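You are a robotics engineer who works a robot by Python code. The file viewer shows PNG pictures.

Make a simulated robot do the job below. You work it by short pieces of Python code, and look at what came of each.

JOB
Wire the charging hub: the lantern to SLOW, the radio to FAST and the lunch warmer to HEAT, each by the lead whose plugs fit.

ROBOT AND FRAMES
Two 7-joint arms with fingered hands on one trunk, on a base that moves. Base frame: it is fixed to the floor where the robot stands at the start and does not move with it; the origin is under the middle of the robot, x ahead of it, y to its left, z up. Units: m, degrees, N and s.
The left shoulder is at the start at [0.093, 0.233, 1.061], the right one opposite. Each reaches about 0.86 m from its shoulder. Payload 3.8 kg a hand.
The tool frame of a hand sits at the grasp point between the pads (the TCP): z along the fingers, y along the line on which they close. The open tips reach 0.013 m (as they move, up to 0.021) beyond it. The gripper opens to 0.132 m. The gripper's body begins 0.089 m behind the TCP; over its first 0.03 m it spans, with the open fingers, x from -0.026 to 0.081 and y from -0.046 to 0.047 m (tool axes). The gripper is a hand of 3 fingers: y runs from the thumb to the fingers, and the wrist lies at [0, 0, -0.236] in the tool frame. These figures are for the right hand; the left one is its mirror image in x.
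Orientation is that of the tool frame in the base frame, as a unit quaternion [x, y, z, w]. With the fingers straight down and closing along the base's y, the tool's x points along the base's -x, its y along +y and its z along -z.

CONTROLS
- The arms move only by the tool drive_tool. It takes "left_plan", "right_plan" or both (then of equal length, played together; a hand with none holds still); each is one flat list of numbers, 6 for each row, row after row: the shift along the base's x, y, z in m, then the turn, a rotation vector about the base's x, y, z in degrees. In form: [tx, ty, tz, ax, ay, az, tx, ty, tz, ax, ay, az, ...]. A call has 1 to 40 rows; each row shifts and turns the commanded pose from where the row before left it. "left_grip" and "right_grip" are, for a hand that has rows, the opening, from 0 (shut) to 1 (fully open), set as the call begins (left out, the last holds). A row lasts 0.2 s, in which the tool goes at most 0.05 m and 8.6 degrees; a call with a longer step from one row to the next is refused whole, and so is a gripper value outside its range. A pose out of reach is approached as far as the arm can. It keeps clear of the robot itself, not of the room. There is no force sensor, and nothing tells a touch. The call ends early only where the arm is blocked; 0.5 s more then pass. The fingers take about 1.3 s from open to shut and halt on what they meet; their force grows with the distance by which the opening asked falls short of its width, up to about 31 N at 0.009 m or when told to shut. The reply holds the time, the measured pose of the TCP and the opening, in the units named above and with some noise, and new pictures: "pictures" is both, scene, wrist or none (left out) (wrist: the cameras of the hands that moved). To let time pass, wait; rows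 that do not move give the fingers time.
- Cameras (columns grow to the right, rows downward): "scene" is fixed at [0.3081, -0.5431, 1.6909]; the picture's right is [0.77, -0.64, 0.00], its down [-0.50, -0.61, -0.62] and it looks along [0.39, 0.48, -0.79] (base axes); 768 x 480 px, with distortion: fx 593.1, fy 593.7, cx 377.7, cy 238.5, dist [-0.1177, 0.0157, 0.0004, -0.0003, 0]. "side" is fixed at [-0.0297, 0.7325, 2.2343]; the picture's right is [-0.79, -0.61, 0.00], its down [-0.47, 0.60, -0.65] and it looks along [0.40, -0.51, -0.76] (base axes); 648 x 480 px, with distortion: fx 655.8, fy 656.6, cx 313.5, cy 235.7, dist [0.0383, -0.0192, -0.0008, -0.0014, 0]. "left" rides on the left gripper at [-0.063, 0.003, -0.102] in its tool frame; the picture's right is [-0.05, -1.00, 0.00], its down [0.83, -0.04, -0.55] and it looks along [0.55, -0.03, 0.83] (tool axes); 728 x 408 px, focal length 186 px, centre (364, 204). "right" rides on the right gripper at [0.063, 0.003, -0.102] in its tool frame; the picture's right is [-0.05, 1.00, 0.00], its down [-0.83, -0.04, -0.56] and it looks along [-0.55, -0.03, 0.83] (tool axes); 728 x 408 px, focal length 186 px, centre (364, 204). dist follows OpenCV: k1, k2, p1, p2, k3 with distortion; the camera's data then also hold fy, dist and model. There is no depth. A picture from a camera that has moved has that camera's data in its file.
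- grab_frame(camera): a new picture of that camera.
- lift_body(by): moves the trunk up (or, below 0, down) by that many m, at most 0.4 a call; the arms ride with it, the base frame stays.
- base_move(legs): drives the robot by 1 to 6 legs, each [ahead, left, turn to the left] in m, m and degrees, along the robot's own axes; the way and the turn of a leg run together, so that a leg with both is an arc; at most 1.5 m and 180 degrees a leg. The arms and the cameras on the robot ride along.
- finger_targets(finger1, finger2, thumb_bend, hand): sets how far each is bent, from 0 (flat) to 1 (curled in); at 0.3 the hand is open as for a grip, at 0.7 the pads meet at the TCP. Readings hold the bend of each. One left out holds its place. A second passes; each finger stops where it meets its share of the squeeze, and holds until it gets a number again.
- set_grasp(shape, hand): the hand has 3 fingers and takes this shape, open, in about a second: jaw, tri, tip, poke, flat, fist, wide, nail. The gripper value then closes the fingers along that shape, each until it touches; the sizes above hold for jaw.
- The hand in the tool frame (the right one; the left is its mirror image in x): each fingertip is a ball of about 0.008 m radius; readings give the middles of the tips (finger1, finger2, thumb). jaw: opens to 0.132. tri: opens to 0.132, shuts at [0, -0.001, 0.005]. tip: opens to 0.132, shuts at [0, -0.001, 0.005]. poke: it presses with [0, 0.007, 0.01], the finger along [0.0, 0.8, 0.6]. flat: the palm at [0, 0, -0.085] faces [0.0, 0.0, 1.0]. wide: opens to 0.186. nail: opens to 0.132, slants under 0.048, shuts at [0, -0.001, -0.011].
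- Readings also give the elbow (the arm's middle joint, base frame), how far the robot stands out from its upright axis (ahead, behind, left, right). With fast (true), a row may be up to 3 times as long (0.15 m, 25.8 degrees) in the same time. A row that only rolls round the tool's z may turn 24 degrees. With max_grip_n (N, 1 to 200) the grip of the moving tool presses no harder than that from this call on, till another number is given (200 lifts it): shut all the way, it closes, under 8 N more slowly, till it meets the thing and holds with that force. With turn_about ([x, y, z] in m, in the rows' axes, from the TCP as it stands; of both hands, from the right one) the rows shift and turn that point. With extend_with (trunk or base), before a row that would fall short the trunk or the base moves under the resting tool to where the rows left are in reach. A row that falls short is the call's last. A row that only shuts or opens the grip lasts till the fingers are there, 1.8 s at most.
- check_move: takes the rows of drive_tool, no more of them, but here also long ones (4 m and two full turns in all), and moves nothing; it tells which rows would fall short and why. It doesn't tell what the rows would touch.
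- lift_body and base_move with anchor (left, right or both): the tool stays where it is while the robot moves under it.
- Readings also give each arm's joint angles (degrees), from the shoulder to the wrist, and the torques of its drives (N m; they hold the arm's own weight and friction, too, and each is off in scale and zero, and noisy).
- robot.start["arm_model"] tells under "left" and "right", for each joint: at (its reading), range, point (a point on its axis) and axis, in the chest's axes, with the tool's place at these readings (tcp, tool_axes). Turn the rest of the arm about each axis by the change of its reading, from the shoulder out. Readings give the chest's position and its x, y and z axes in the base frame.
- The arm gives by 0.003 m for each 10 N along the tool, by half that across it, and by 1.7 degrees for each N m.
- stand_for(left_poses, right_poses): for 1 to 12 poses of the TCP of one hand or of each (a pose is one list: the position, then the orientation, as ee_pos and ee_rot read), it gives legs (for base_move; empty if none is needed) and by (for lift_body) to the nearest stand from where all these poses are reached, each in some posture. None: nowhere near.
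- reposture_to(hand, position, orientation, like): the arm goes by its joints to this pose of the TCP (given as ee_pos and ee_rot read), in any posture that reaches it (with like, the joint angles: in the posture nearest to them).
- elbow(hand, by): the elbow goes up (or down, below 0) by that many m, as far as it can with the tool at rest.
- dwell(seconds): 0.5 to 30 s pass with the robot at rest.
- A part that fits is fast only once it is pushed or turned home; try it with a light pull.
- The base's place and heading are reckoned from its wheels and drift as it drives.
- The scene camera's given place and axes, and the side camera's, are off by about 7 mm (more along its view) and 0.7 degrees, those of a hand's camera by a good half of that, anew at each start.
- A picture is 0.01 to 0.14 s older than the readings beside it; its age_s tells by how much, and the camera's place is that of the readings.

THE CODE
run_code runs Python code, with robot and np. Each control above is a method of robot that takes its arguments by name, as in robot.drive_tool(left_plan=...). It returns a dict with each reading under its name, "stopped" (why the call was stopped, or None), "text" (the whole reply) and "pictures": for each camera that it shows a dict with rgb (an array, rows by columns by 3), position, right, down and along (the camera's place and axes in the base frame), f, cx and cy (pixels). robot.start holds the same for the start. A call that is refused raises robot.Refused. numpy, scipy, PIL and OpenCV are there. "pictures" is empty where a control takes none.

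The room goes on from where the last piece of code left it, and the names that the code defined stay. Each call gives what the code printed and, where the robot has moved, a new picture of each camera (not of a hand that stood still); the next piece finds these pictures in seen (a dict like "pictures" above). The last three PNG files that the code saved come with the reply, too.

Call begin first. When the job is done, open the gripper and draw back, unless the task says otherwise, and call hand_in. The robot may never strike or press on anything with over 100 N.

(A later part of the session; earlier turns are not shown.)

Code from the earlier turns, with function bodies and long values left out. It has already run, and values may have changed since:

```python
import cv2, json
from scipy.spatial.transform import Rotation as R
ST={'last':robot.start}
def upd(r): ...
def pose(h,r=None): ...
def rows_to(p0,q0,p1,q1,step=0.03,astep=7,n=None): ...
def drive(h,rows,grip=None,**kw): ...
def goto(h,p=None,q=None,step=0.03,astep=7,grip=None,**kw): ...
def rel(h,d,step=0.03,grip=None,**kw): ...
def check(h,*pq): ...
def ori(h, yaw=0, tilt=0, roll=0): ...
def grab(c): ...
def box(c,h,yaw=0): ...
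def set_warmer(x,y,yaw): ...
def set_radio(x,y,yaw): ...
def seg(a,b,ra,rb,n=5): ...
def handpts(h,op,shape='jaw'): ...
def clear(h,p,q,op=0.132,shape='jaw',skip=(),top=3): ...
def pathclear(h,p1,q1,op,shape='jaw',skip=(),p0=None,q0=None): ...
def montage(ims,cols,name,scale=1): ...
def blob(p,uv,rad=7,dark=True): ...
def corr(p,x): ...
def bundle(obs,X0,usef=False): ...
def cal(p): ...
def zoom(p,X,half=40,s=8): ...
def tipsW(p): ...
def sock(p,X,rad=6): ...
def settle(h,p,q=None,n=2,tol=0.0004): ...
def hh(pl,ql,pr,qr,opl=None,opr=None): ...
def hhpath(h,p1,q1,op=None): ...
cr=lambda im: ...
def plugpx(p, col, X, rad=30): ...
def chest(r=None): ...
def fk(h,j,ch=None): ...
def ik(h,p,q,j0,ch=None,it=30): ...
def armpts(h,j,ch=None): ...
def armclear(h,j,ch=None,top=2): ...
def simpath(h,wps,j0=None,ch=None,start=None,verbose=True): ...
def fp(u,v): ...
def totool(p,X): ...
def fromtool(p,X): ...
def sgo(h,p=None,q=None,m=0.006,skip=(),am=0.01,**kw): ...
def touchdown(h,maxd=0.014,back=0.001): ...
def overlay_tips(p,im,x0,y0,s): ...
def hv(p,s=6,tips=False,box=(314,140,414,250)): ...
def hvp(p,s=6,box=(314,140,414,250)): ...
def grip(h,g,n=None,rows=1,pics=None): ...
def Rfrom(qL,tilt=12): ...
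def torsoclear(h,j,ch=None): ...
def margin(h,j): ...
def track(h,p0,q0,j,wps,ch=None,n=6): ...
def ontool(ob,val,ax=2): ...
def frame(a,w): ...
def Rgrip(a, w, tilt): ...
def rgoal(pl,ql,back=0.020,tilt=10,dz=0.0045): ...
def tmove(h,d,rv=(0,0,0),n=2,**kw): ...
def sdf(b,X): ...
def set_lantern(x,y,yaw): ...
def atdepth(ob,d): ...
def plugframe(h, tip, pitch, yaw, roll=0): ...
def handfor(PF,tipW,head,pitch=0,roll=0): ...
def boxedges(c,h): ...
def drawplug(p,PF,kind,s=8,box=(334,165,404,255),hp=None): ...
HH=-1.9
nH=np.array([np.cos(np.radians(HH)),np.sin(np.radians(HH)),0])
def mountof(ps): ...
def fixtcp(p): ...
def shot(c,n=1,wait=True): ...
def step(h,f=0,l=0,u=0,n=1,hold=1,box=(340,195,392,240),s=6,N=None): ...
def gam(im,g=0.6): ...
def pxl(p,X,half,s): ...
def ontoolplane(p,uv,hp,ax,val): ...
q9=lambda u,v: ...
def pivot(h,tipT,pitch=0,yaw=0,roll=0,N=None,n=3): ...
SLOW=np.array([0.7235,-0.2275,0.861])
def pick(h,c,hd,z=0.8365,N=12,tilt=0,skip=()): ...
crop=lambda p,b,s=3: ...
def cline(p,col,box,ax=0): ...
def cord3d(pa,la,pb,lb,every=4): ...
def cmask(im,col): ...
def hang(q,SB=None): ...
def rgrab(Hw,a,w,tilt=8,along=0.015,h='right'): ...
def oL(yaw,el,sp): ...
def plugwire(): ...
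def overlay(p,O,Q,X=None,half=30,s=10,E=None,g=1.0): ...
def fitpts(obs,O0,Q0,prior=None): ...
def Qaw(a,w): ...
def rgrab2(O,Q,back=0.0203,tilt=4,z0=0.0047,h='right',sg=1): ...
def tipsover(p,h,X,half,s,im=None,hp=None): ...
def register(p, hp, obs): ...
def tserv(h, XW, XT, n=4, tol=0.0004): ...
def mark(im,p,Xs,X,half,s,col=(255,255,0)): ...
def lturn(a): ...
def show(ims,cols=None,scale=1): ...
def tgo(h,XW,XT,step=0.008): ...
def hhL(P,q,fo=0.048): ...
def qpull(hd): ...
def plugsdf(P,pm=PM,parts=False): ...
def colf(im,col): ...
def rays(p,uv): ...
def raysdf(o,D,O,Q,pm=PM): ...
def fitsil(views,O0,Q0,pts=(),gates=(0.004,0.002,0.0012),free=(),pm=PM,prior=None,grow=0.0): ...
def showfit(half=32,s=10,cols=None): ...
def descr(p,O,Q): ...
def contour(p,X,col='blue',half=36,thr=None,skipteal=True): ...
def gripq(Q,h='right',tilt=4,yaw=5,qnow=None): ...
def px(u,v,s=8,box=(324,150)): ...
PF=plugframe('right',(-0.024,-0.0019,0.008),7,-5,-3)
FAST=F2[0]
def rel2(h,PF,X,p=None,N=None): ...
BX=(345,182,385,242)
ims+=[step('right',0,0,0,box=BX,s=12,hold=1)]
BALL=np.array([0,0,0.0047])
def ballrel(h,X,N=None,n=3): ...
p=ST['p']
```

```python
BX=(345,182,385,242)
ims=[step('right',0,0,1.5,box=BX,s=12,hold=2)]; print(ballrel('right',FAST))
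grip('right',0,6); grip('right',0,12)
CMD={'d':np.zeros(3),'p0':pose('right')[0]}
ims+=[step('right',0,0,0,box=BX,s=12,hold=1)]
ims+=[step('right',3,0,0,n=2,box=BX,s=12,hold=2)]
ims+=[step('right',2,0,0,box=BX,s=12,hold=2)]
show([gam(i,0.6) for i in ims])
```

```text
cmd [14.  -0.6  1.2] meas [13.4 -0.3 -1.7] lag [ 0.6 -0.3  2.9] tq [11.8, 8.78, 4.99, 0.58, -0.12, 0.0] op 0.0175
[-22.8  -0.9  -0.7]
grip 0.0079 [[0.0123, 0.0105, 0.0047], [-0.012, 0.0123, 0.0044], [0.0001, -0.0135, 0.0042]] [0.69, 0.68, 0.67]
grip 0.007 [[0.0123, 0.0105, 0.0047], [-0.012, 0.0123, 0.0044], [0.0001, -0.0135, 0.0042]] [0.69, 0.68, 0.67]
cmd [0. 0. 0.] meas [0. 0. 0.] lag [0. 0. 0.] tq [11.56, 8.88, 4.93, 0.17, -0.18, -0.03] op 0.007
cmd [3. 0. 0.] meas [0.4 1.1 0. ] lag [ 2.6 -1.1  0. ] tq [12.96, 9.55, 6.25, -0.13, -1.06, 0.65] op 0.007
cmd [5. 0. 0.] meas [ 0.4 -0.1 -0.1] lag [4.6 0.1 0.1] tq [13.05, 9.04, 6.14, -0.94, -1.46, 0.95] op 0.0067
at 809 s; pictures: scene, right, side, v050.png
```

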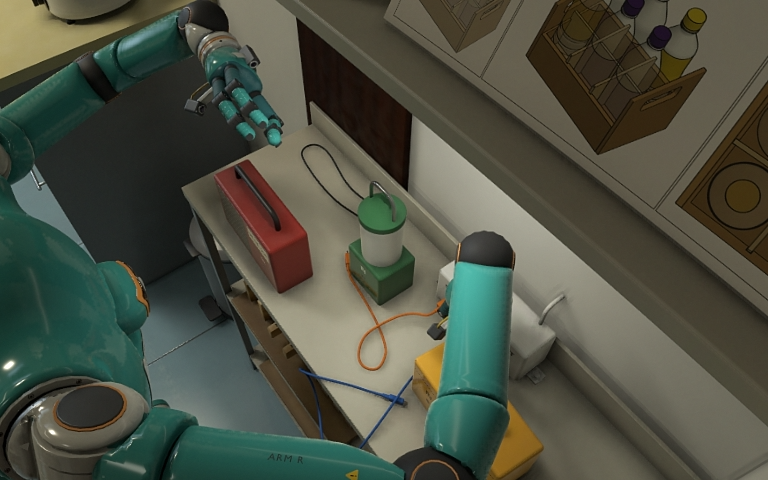

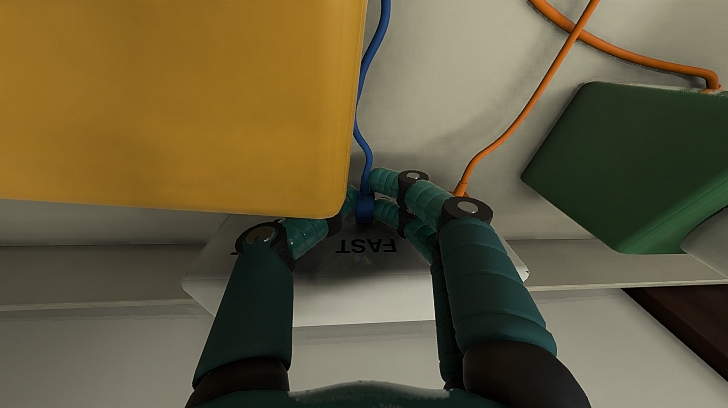

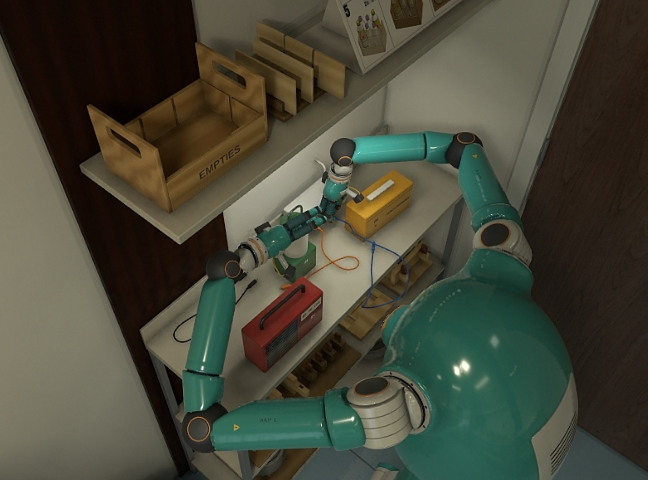

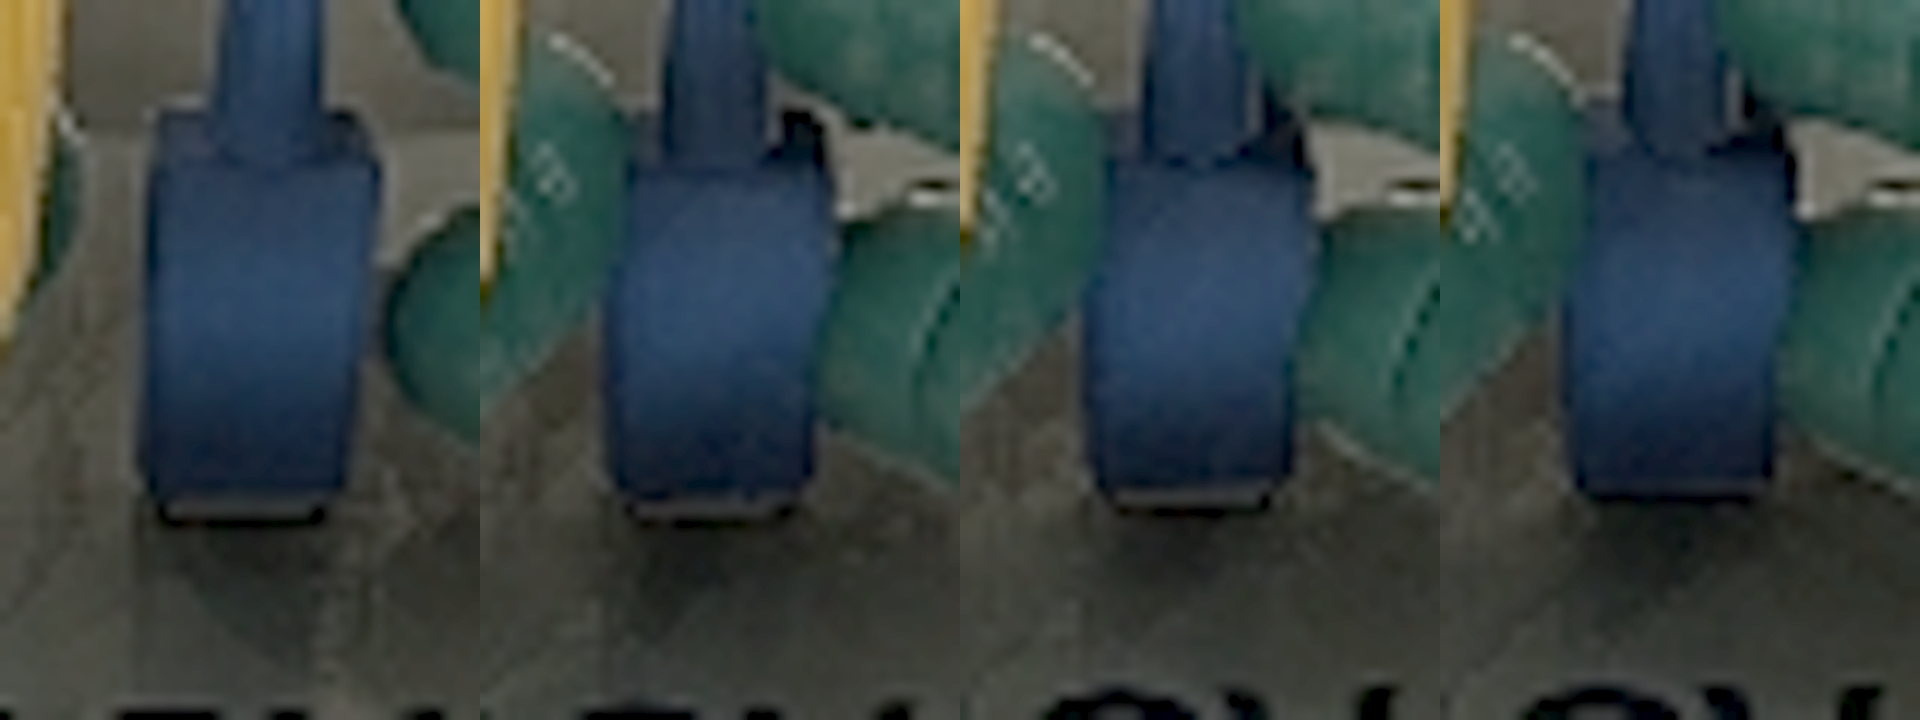

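```python
ims=[]
for f,l,u in ((1.5,0,0),(1.5,0,0),(1.5,0,-0.5),(1.0,0,0)):
    ims+=[step('right',f,l,u,box=BX,s=12,hold=2)]
show([gam(i,0.6) for i in ims])
```

```text
cmd [6.5 0.  0. ] meas [ 1.8 -0.  -0.7] lag [4.7 0.  0.7] tq [13.53, 8.87, 6.12, -1.34, -1.44, 0.99] op 0.0068
cmd [8. 0. 0.] meas [ 3.3 -0.8  0.2] lag [ 4.7  0.8 -0.2] tq [14.18, 9.74, 6.43, -2.09, -2.09, 1.13] op 0.0067
cmd [ 9.5  0.  -0.5] meas [ 3.4 -0.6 -0.6] lag [6.1 0.6 0.1] tq [13.58, 9.42, 6.23, -1.82, -2.16, 1.43] op 0.0067
cmd [10.5  0.  -0.5] meas [ 3.6 -0.6 -0.2] lag [ 6.9  0.6 -0.3] tq [14.5, 8.52, 7.0, -2.24, -2.23, 1.53] op 0.0067
at 812 s; pictures: scene, side, v051.png
```

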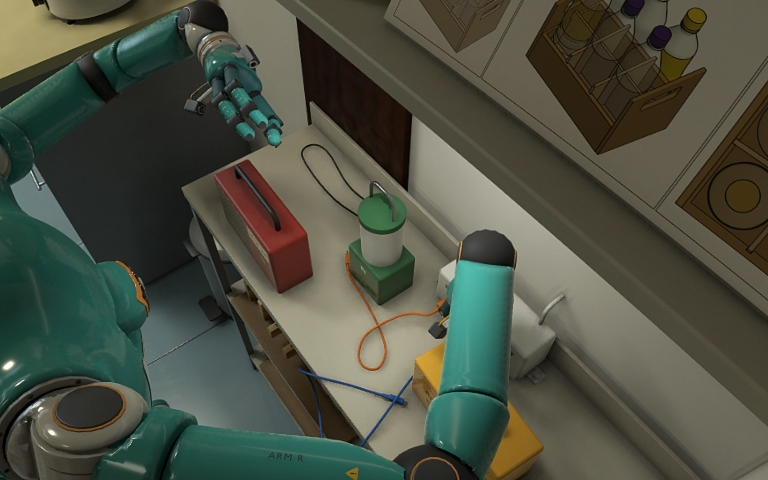

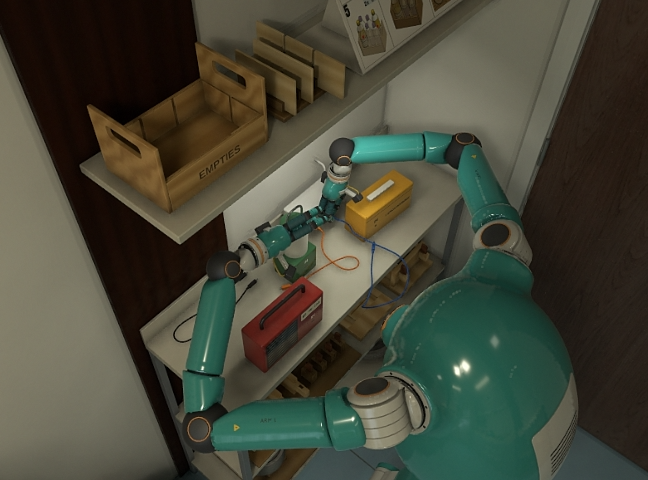

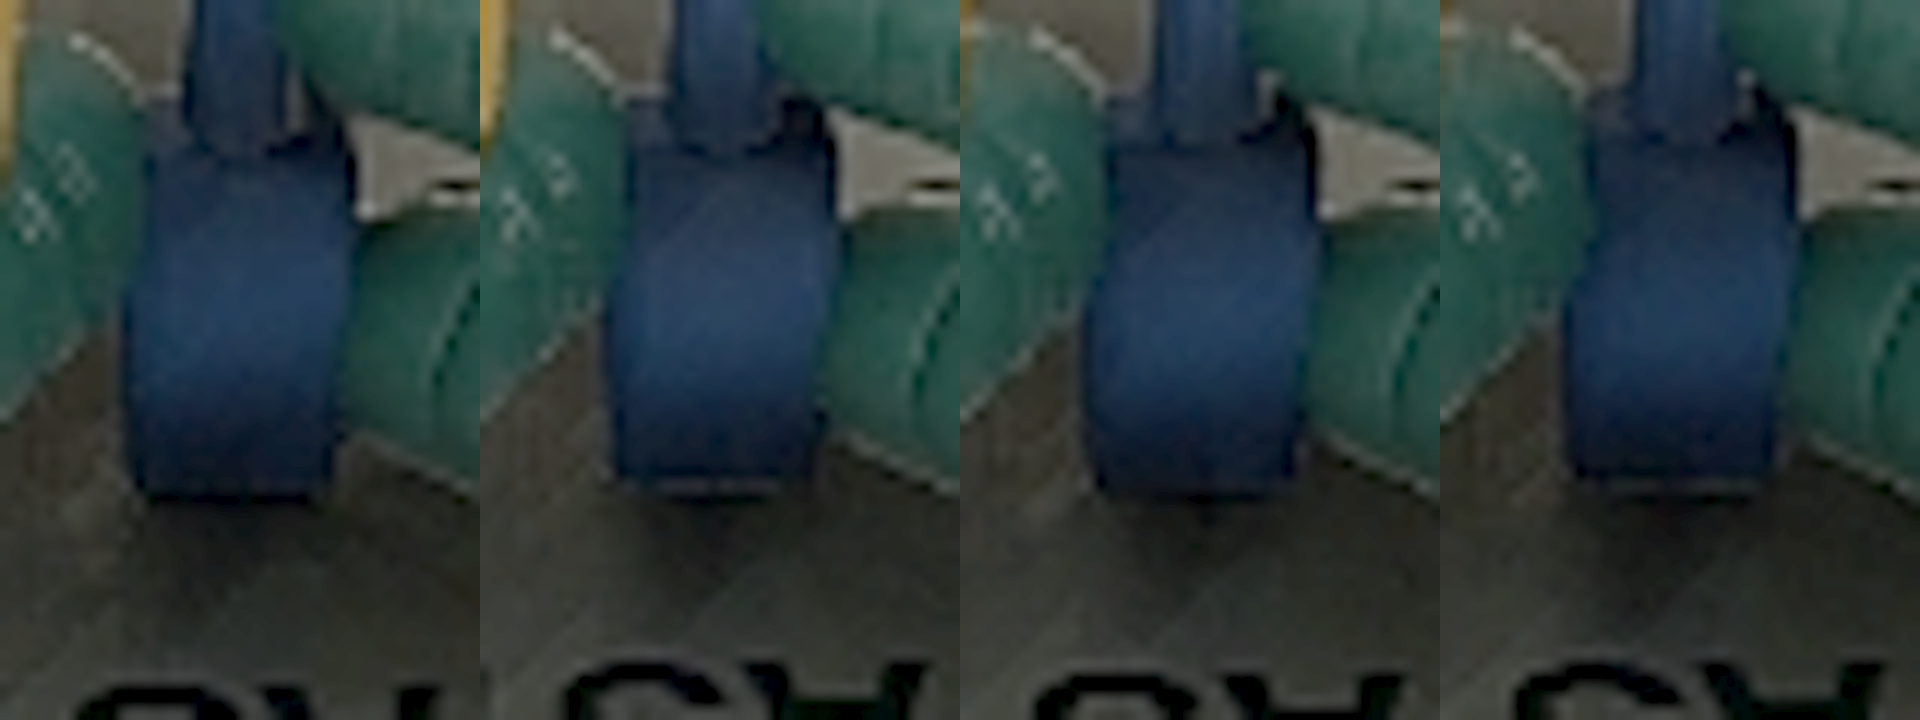

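```python
step('right',-6.3,0,0,n=3,hold=2)
grip('right',0.2,12); a=shot('right',2)
rel('right',[0,0,0.03],step=0.01); b=shot('right',2)
rel('right',[0,0.01,0.05],step=0.015)
sgo('right',(0.717,-0.285,0.945),ori('right',88,0),step=0.015,astep=10)
c=shot('right',3)
show([gam(hv(a,10,box=(335,170,400,245)),0.6),cv2.resize(gam(zoom(c,FAST,25,15)[0],0.6),(750,750))])
```

```text
cmd [ 4.2  0.  -0.5] meas [ 1.5 -0.9 -0.2] lag [ 2.7  0.9 -0.3] tq [12.0, 8.34, 5.63, 0.25, -0.45, 0.35] op 0.0067
grip 0.0283 [[0.012, 0.0207, 0.0046], [-0.0113, 0.0206, 0.005], [0.0, -0.0231, 0.0045]] [0.62, 0.62, 0.61]
at 820 s; pictures: scene, right, side, v052.png
```

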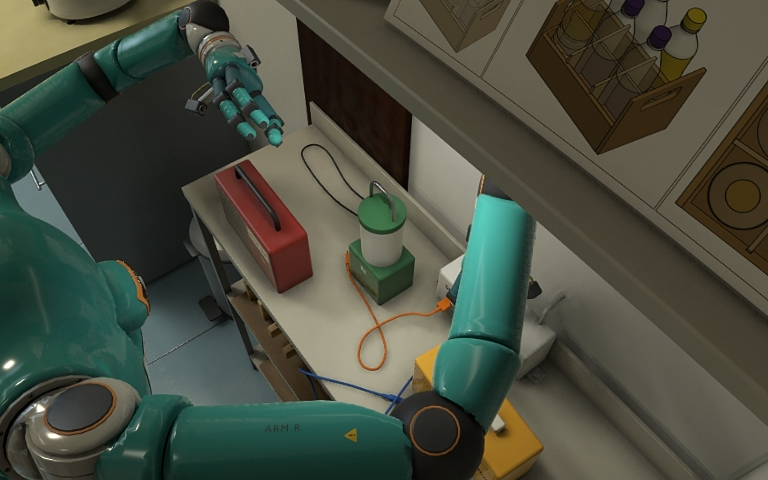

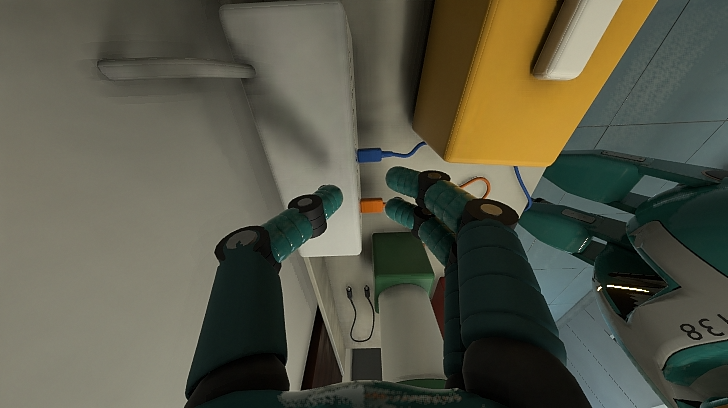

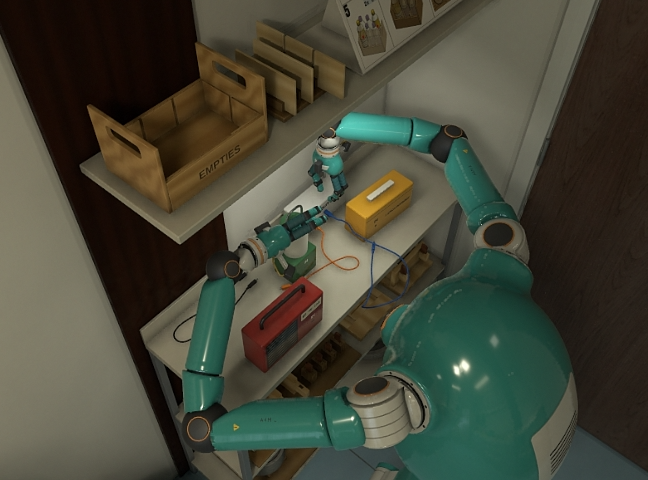

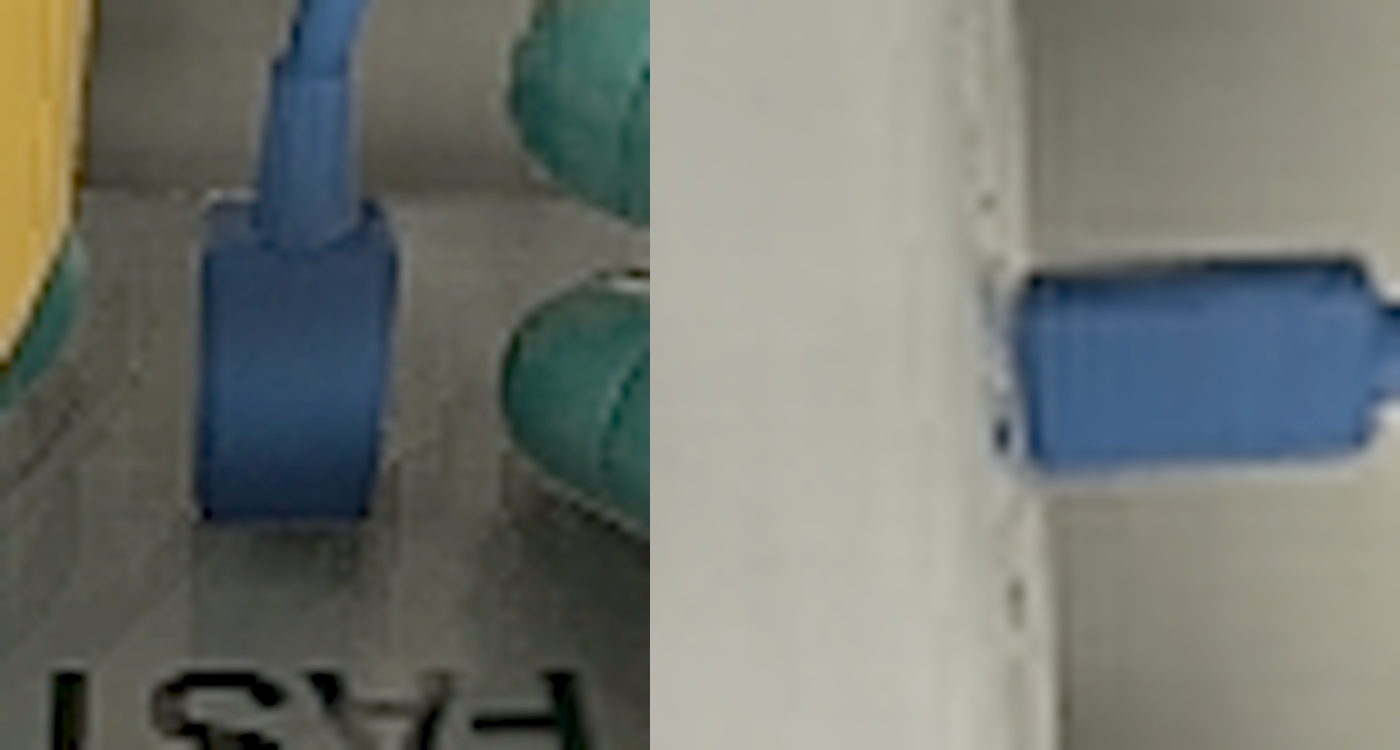

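```python
def camto(h,C,q):
    m=np.array([0.063 if h=='right' else -0.063,0.003,-0.102]); return np.array(C)-q.apply(m)
q=ori('right',35,4); P=camto('right',(0.7185,-0.287,1.03),q); print(P,clear('right',P,q,0.028))
sgo('right',P,q,step=0.015,astep=10)
c=shot('right',4)
SLOW=np.array([0.7235,-0.2275,0.861])
show([gam(zoom(c,FAST-0.005*nH,25,15)[0],0.7),gam(zoom(c,SLOW-0.005*nH,25,15)[0],0.7)])
```

```text
[ 0.7775 -0.2493  0.9326] [(-0.0006, 'wall'), (0.0118, 'hub'), (0.0494, 'splash')]
Traceback (most recent call last):
  File "code200", line 4, in <module>
    sgo('right',P,q,step=0.015,astep=10)
    ~~~^^^^^^^^^^^^^^^^^^^^^^^^^^^^^^^^^
  File "code38", line 7, in sgo
    if c[0]<m: raise Exception('too close %s'%(c,))
               ^^^^^^^^^^^^^^^^^^^^^^^^^^^^^^^^^^^^
Exception: too close (-0.0006, 'wall')
at 820 s; pictures: none, as the robot has not moved
```

```python
q=ori('right',70,8); P=camto('right',(0.7175,-0.289,1.025),q); print(P,clear('right',P,q,0.028))
sgo('right',P,q,step=0.015,astep=10)
c=shot('right',4)
SLOW=np.array([0.7235,-0.2275,0.861])
show([gam(zoom(c,FAST-0.005*nH,25,15)[0],0.7),gam(zoom(c,SLOW-0.005*nH,25,15)[0],0.7)])
```

```text
[ 0.7465 -0.2181  0.9328] [(0.0113, 'hub'), (0.0164, 'wall'), (0.0396, 'ltop')]
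goto err right [0.0008 0.0027 0.0026] 0.24329404191416157
at 823 s; pictures: scene, right, side, v053.png
```

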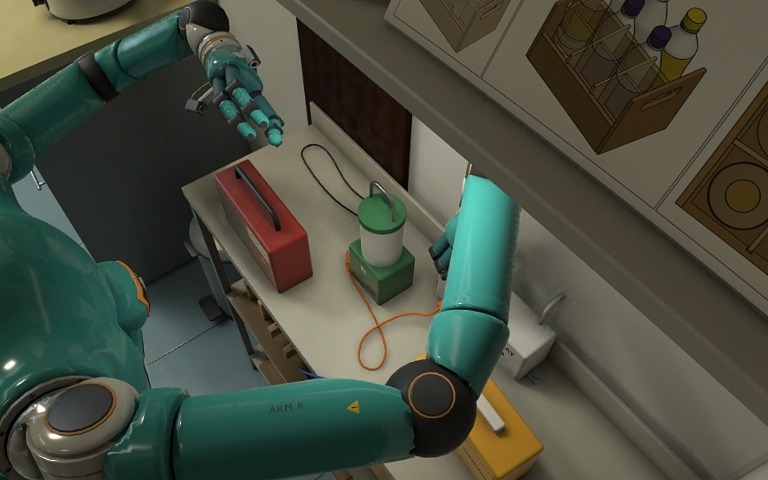

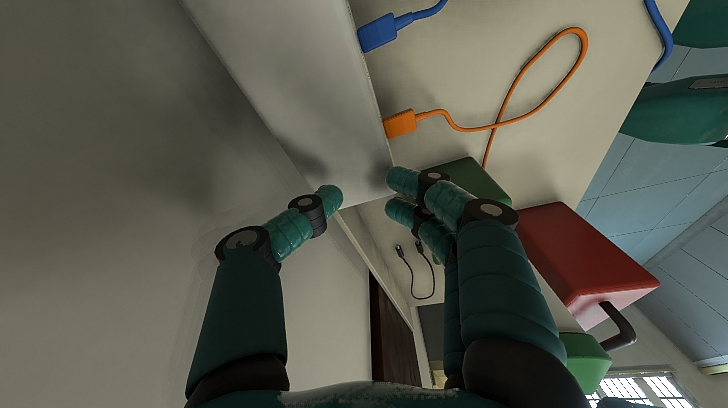

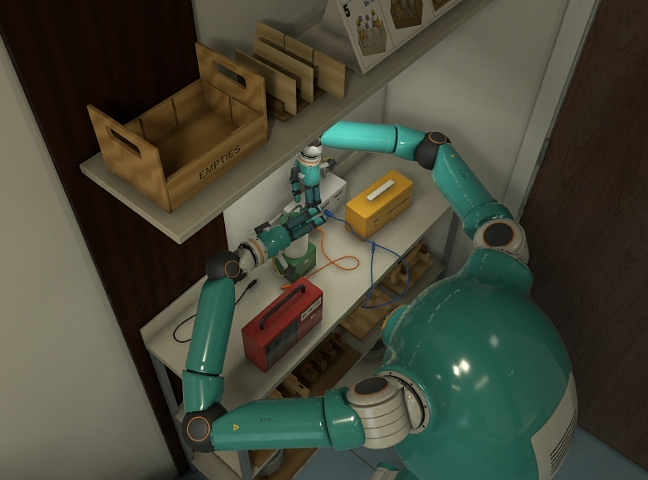

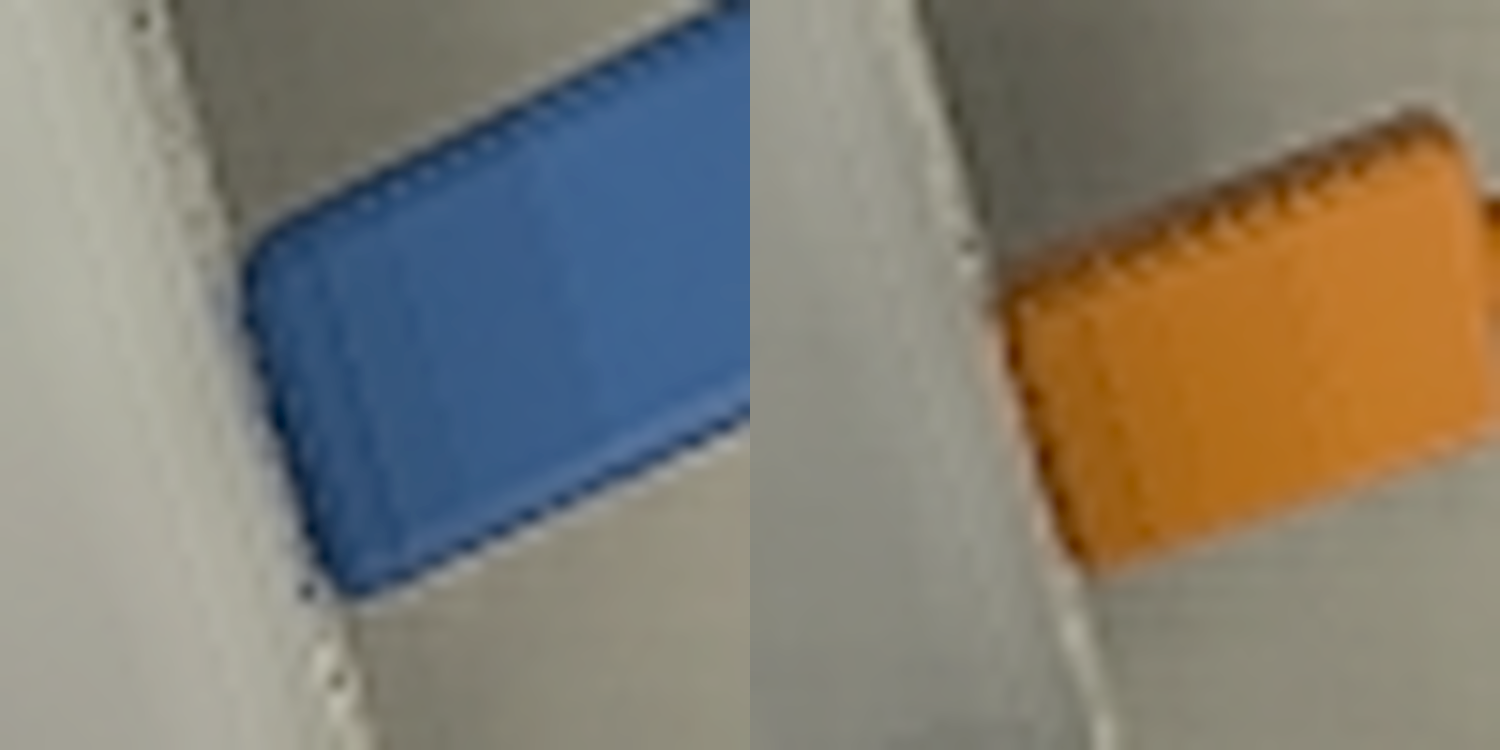

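```python
sgo('right',(0.70,-0.26,1.0),ori('right',30,4),step=0.02,astep=10)
ims=[]
for sh in ('tip','tri','nail'):
    upd(robot.set_grasp(shape=sh,hand='right')); print(sh); grip('right',0.1,12); ims.append(hv(shot('right'),3,box=(264,110,464,310)))
upd(robot.set_grasp(shape='jaw',hand='right')); grip('right',0.2,12)
show(ims)
```

```text
goto err right [-0.0022 -0.0029 -0.0022] 0.3774036293146512
tip
grip 0.0128 [[0.0128, 0.0139, 0.0046], [-0.012, 0.0141, 0.004], [-0.0002, -0.016, 0.004]] [0.66, 0.66, 0.66]
tri
grip 0.0135 [[0.0121, 0.0136, 0.0051], [-0.013, 0.0151, 0.0046], [-0.0002, -0.0166, 0.0044]] [0.66, 0.66, 0.66]
nail
grip 0.0133 [[0.0121, 0.0143, -0.0116], [-0.0123, 0.0141, -0.0114], [0.0, -0.0165, -0.0119]] [0.72, 0.72, 0.56]
grip 0.0272 [[0.0123, 0.021, 0.0043], [-0.0118, 0.0209, 0.0059], [0.0, -0.0222, 0.0039]] [0.62, 0.62, 0.62]
at 843 s; pictures: scene, right, side, v054.png
```

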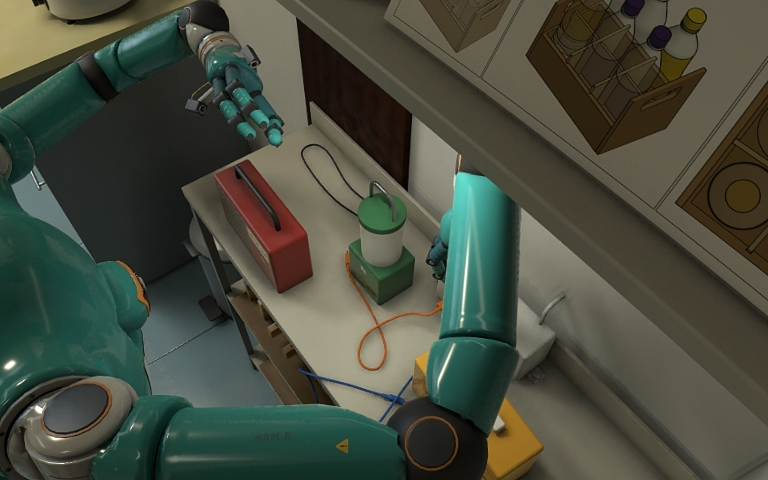

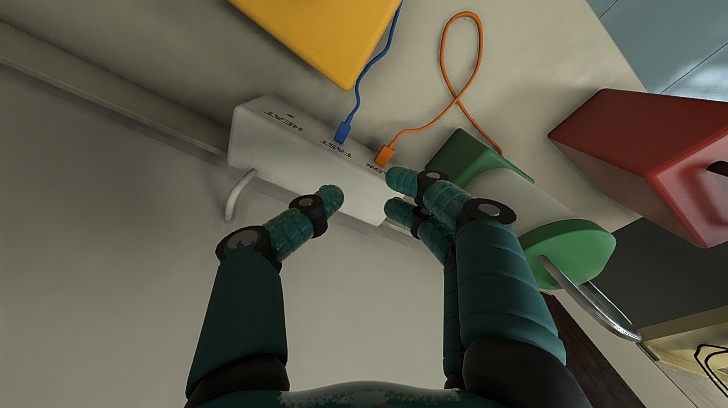

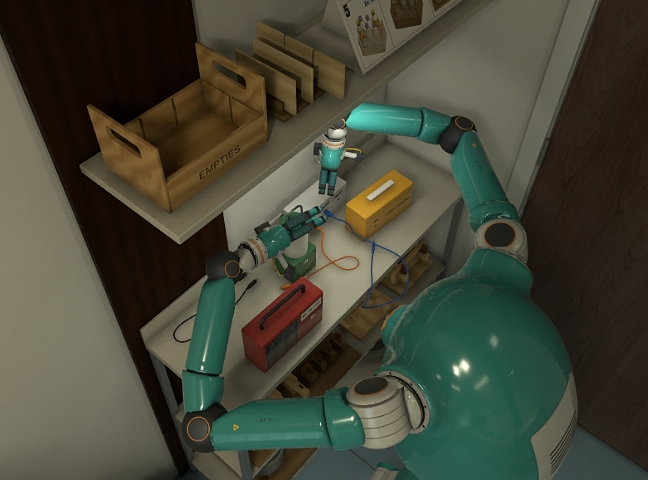

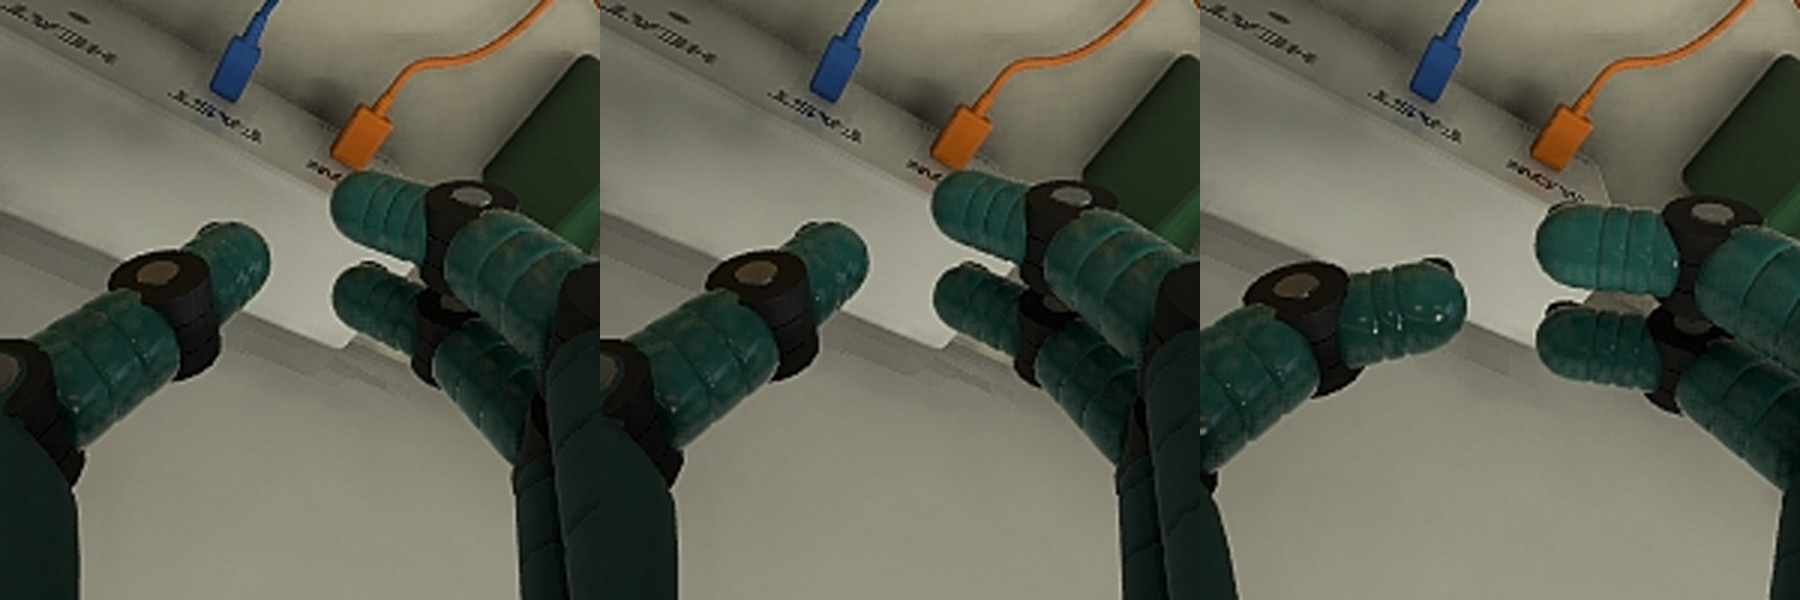

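```python
MID=np.array([-0.006,-0.0005,0.0047])
def nestpose(h,S,head,dist,lean=6,yw=34):
    sg=1 if h=='right' else -1
    N=np.array([np.cos(np.radians(head)),np.sin(np.radians(head)),0])
    q=R.from_euler('z',head,degrees=True)*R.from_euler('y',-lean,degrees=True)*ori(h,sg*yw,0)
    return np.array(S)-dist*N-q.apply(MID*[sg,1,1]),q
for lean in (0,4,8,12):
    for op in (0.005,0.025):
        P,Q=nestpose('right',FAST,HH,0.030,lean); print(lean,op,clear('right',P,Q,op))
```

```text
0 0.005 [(0.0016, 'hub'), (0.0069, 'warmer'), (0.0164, 'whandle')]
0 0.025 [(-0.0015, 'hub'), (0.0105, 'warmer'), (0.0164, 'whandle')]
4 0.005 [(0.0051, 'hub'), (0.0068, 'warmer'), (0.0114, 'whandle')]
4 0.025 [(0.0022, 'hub'), (0.0105, 'warmer'), (0.0114, 'whandle')]
8 0.005 [(0.0067, 'warmer'), (0.0068, 'whandle'), (0.0087, 'hub')]
8 0.025 [(0.0059, 'hub'), (0.0068, 'whandle'), (0.0106, 'warmer')]
12 0.005 [(0.0018, 'whandle'), (0.0067, 'warmer'), (0.0123, 'hub')]
12 0.025 [(0.0018, 'whandle'), (0.0093, 'hub'), (0.0107, 'warmer')]
at 843 s; pictures: none, as the robot has not moved
```

```python
grip('right',0.17,12)
P,Q=nestpose('right',FAST,HH,0.033,6,32); print(clear('right',P,Q,0.022))
sgo('right',P+[0,0,0.06],Q,step=0.015,astep=8); a=shot('right',2)
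sgo('right',P+[0,0,0.02],Q,step=0.01,m=0.003); b=shot('right',2)
print(sock(a,FAST)[1:],)
show([gam(tipsover(x,'right',FAST-0.02*nH,45,8,hp=x),0.7) for x in (a,b)])
```

```text
grip 0.0221 [[0.0115, 0.019, 0.0045], [-0.0126, 0.0187, 0.0056], [0.0007, -0.0201, 0.0042]] [0.63, 0.63, 0.64]
[(0.0087, 'hub'), (0.0096, 'whandle'), (0.0097, 'warmer')]
(array([347.5069, 181.4386]), array([-2.8771, -7.034 ]))
at 849 s; pictures: scene, right, side, v055.png
```

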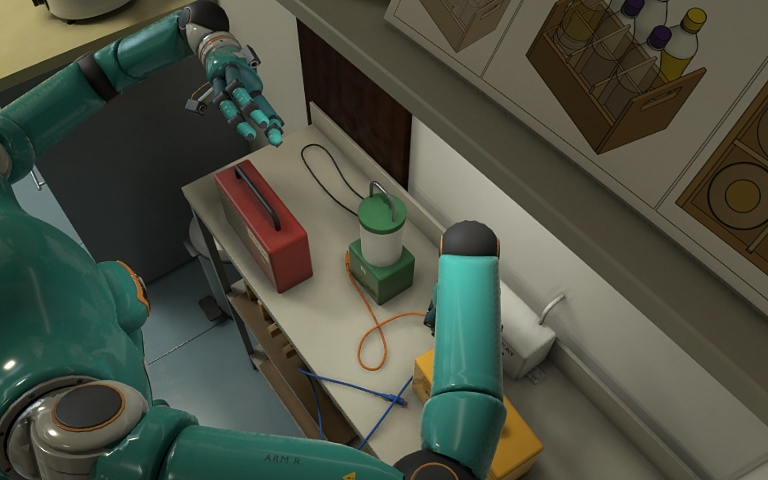

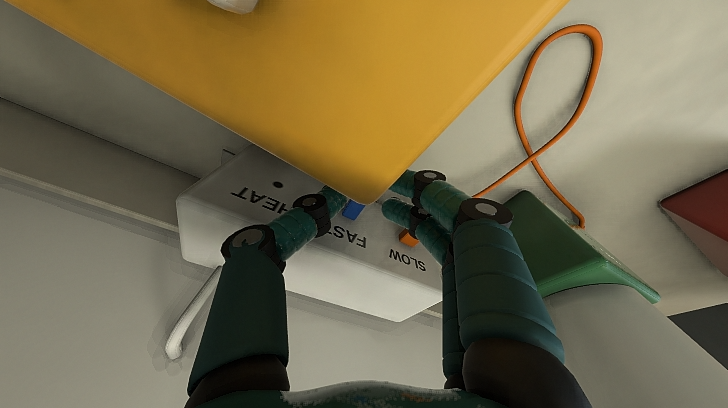

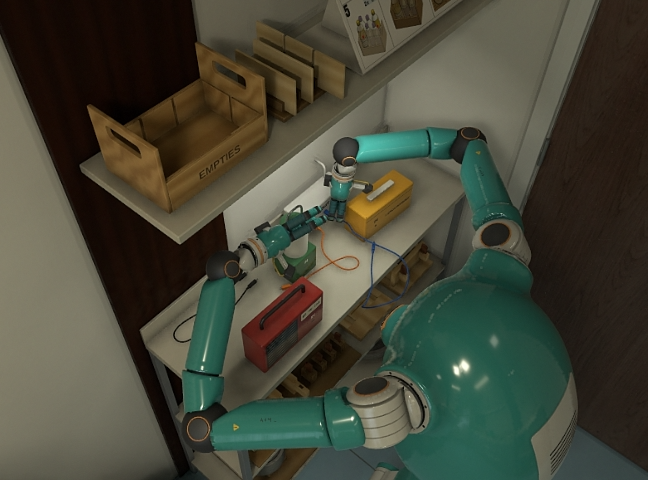

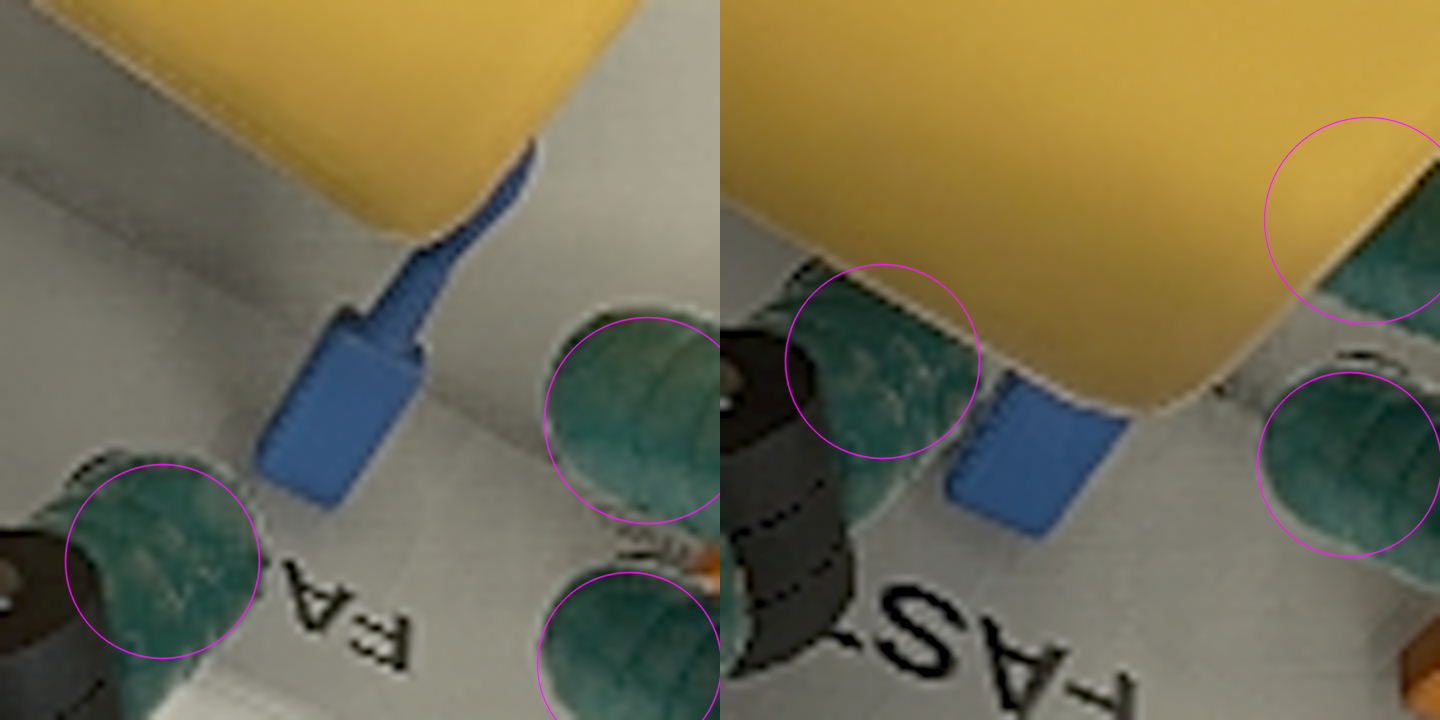

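```python
sgo('right',P+[0,0,0.005],Q,step=0.006,m=0.003)
tserv('right',FAST-0.033*nH,MID,n=3,tol=0.0007)
r=upd(robot.finger_targets(finger1=0.6,finger2=0.69,thumb_bend=0.69,hand='right')); print(r['right_fingertips'],r['right_bend'])
r=upd(robot.finger_targets(finger2=0.725,thumb_bend=0.725,hand='right')); print(r['right_fingertips'],r['right_bend'])
CMD={'d':np.zeros(3),'p0':pose('right')[0]}
ims=[]
for f in (2,2,2):
    ims+=[step('right',f,0,0,box=(304,170,404,270),s=6,hold=2)]; print(ST['last']['right_fingertips'][1:])
show([gam(i,0.6) for i in ims])
```

```text
at [-0.0062 -0.0005  0.0045]
[[0.0122, 0.0242, 0.0052], [-0.0125, 0.01, 0.0044], [-0.0002, -0.0111, 0.0035]] [0.6, 0.69, 0.69]
[[0.0122, 0.0242, 0.0052], [-0.0125, 0.0074, 0.0049], [-0.0002, -0.0059, 0.0023]] [0.6, 0.7, 0.7]
cmd [2. 0. 0.] meas [ 1.4 -0.2 -0.7] lag [0.6 0.2 0.7] tq [11.43, 9.2, 4.89, 0.01, -0.46, -0.01] op 0.0172
[[-0.0125, 0.0074, 0.0049], [-0.0002, -0.0059, 0.0023]]
cmd [4. 0. 0.] meas [ 2.8  0.2 -0.6] lag [ 1.2 -0.2  0.6] tq [12.79, 9.04, 5.83, -0.53, -1.14, 0.47] op 0.0162
[[-0.0115, 0.0088, 0.0047], [0.0005, -0.0053, 0.0023]]
cmd [6. 0. 0.] meas [ 2.3 -0.8  0.6] lag [ 3.7  0.8 -0.6] tq [12.3, 9.63, 6.41, -1.24, -1.42, 0.75] op 0.0158
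[[-0.0128, 0.01, 0.0054], [-0.0002, -0.0036, 0.0016]]
at 858 s; pictures: scene, right, side, v056.png
```

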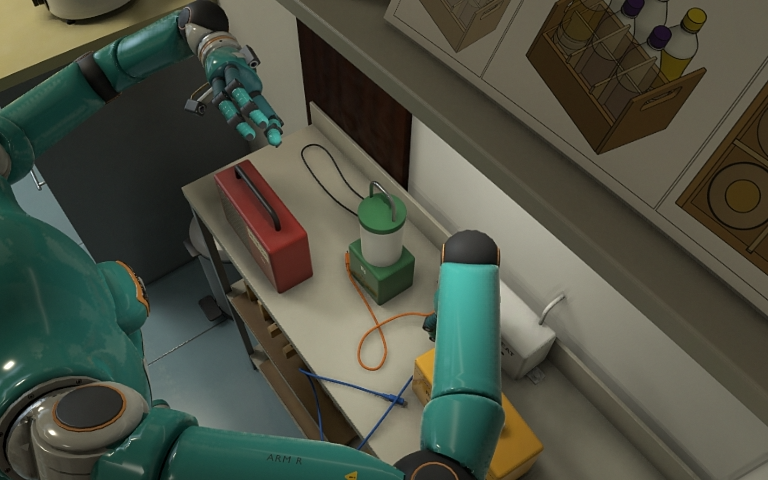

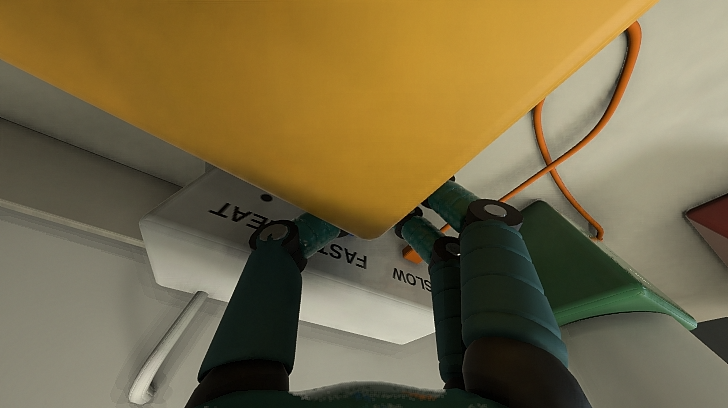

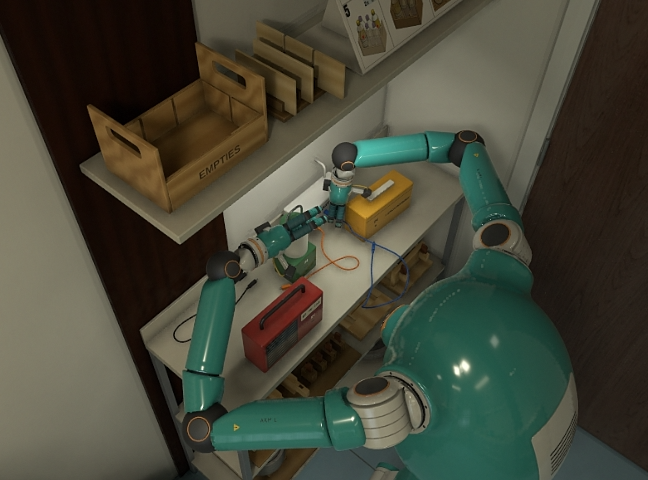

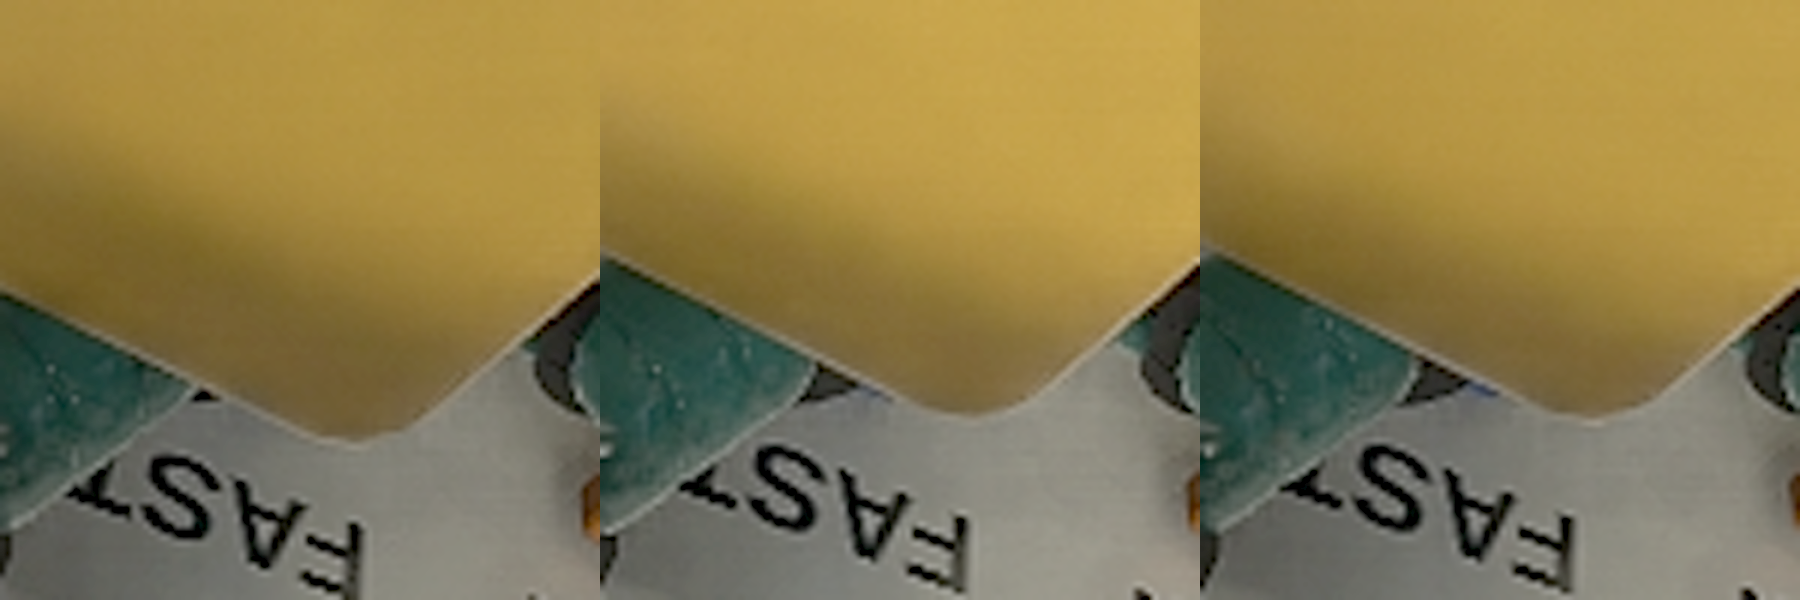

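```python
ims=[]
for f,l in ((2.5,-1.5),(2.5,-1.2),(2.5,-1)):
    ims+=[step('right',f,l,0,box=(304,170,404,270),s=6,hold=2)]; print(ST['last']['right_fingertips'][1:])
    t=np.array(ST['last']['right_fingertips']); print('  mid',((fromtool(ST['p'],(t[1]+t[2])/2)-FAST)*1000).round(1))
show([gam(i,0.6) for i in ims])
```

```text
cmd [ 8.5 -1.5  0. ] meas [ 4.1 -2.1 -1.3] lag [4.4 0.6 1.3] tq [13.07, 8.93, 6.16, -1.58, -1.85, 0.84] op 0.0148
[[-0.0119, 0.0116, 0.005], [-0.0002, -0.003, 0.0014]]
  mid [-31.9   3.2   1.3]
cmd [11.  -2.7  0. ] meas [ 6.1 -2.1 -1.5] lag [ 4.9 -0.6  1.5] tq [13.29, 9.16, 6.24, -2.25, -1.96, 0.9] op 0.0146
[[-0.0119, 0.0116, 0.005], [-0.0006, -0.0021, 0.0016]]
  mid [-30.4   1.8   1. ]
cmd [13.5 -3.7  0. ] meas [10.6 -0.4 -0.1] lag [ 2.9 -3.3  0.1] tq [12.24, 11.13, 5.24, -1.68, -1.75, 0.07] op 0.0246
[[-0.0115, 0.0105, 0.0049], [0.0005, -0.0125, 0.0043]]
  mid [-21.5  -1.8   0.8]
at 860 s; pictures: scene, right, side, v057.png
```

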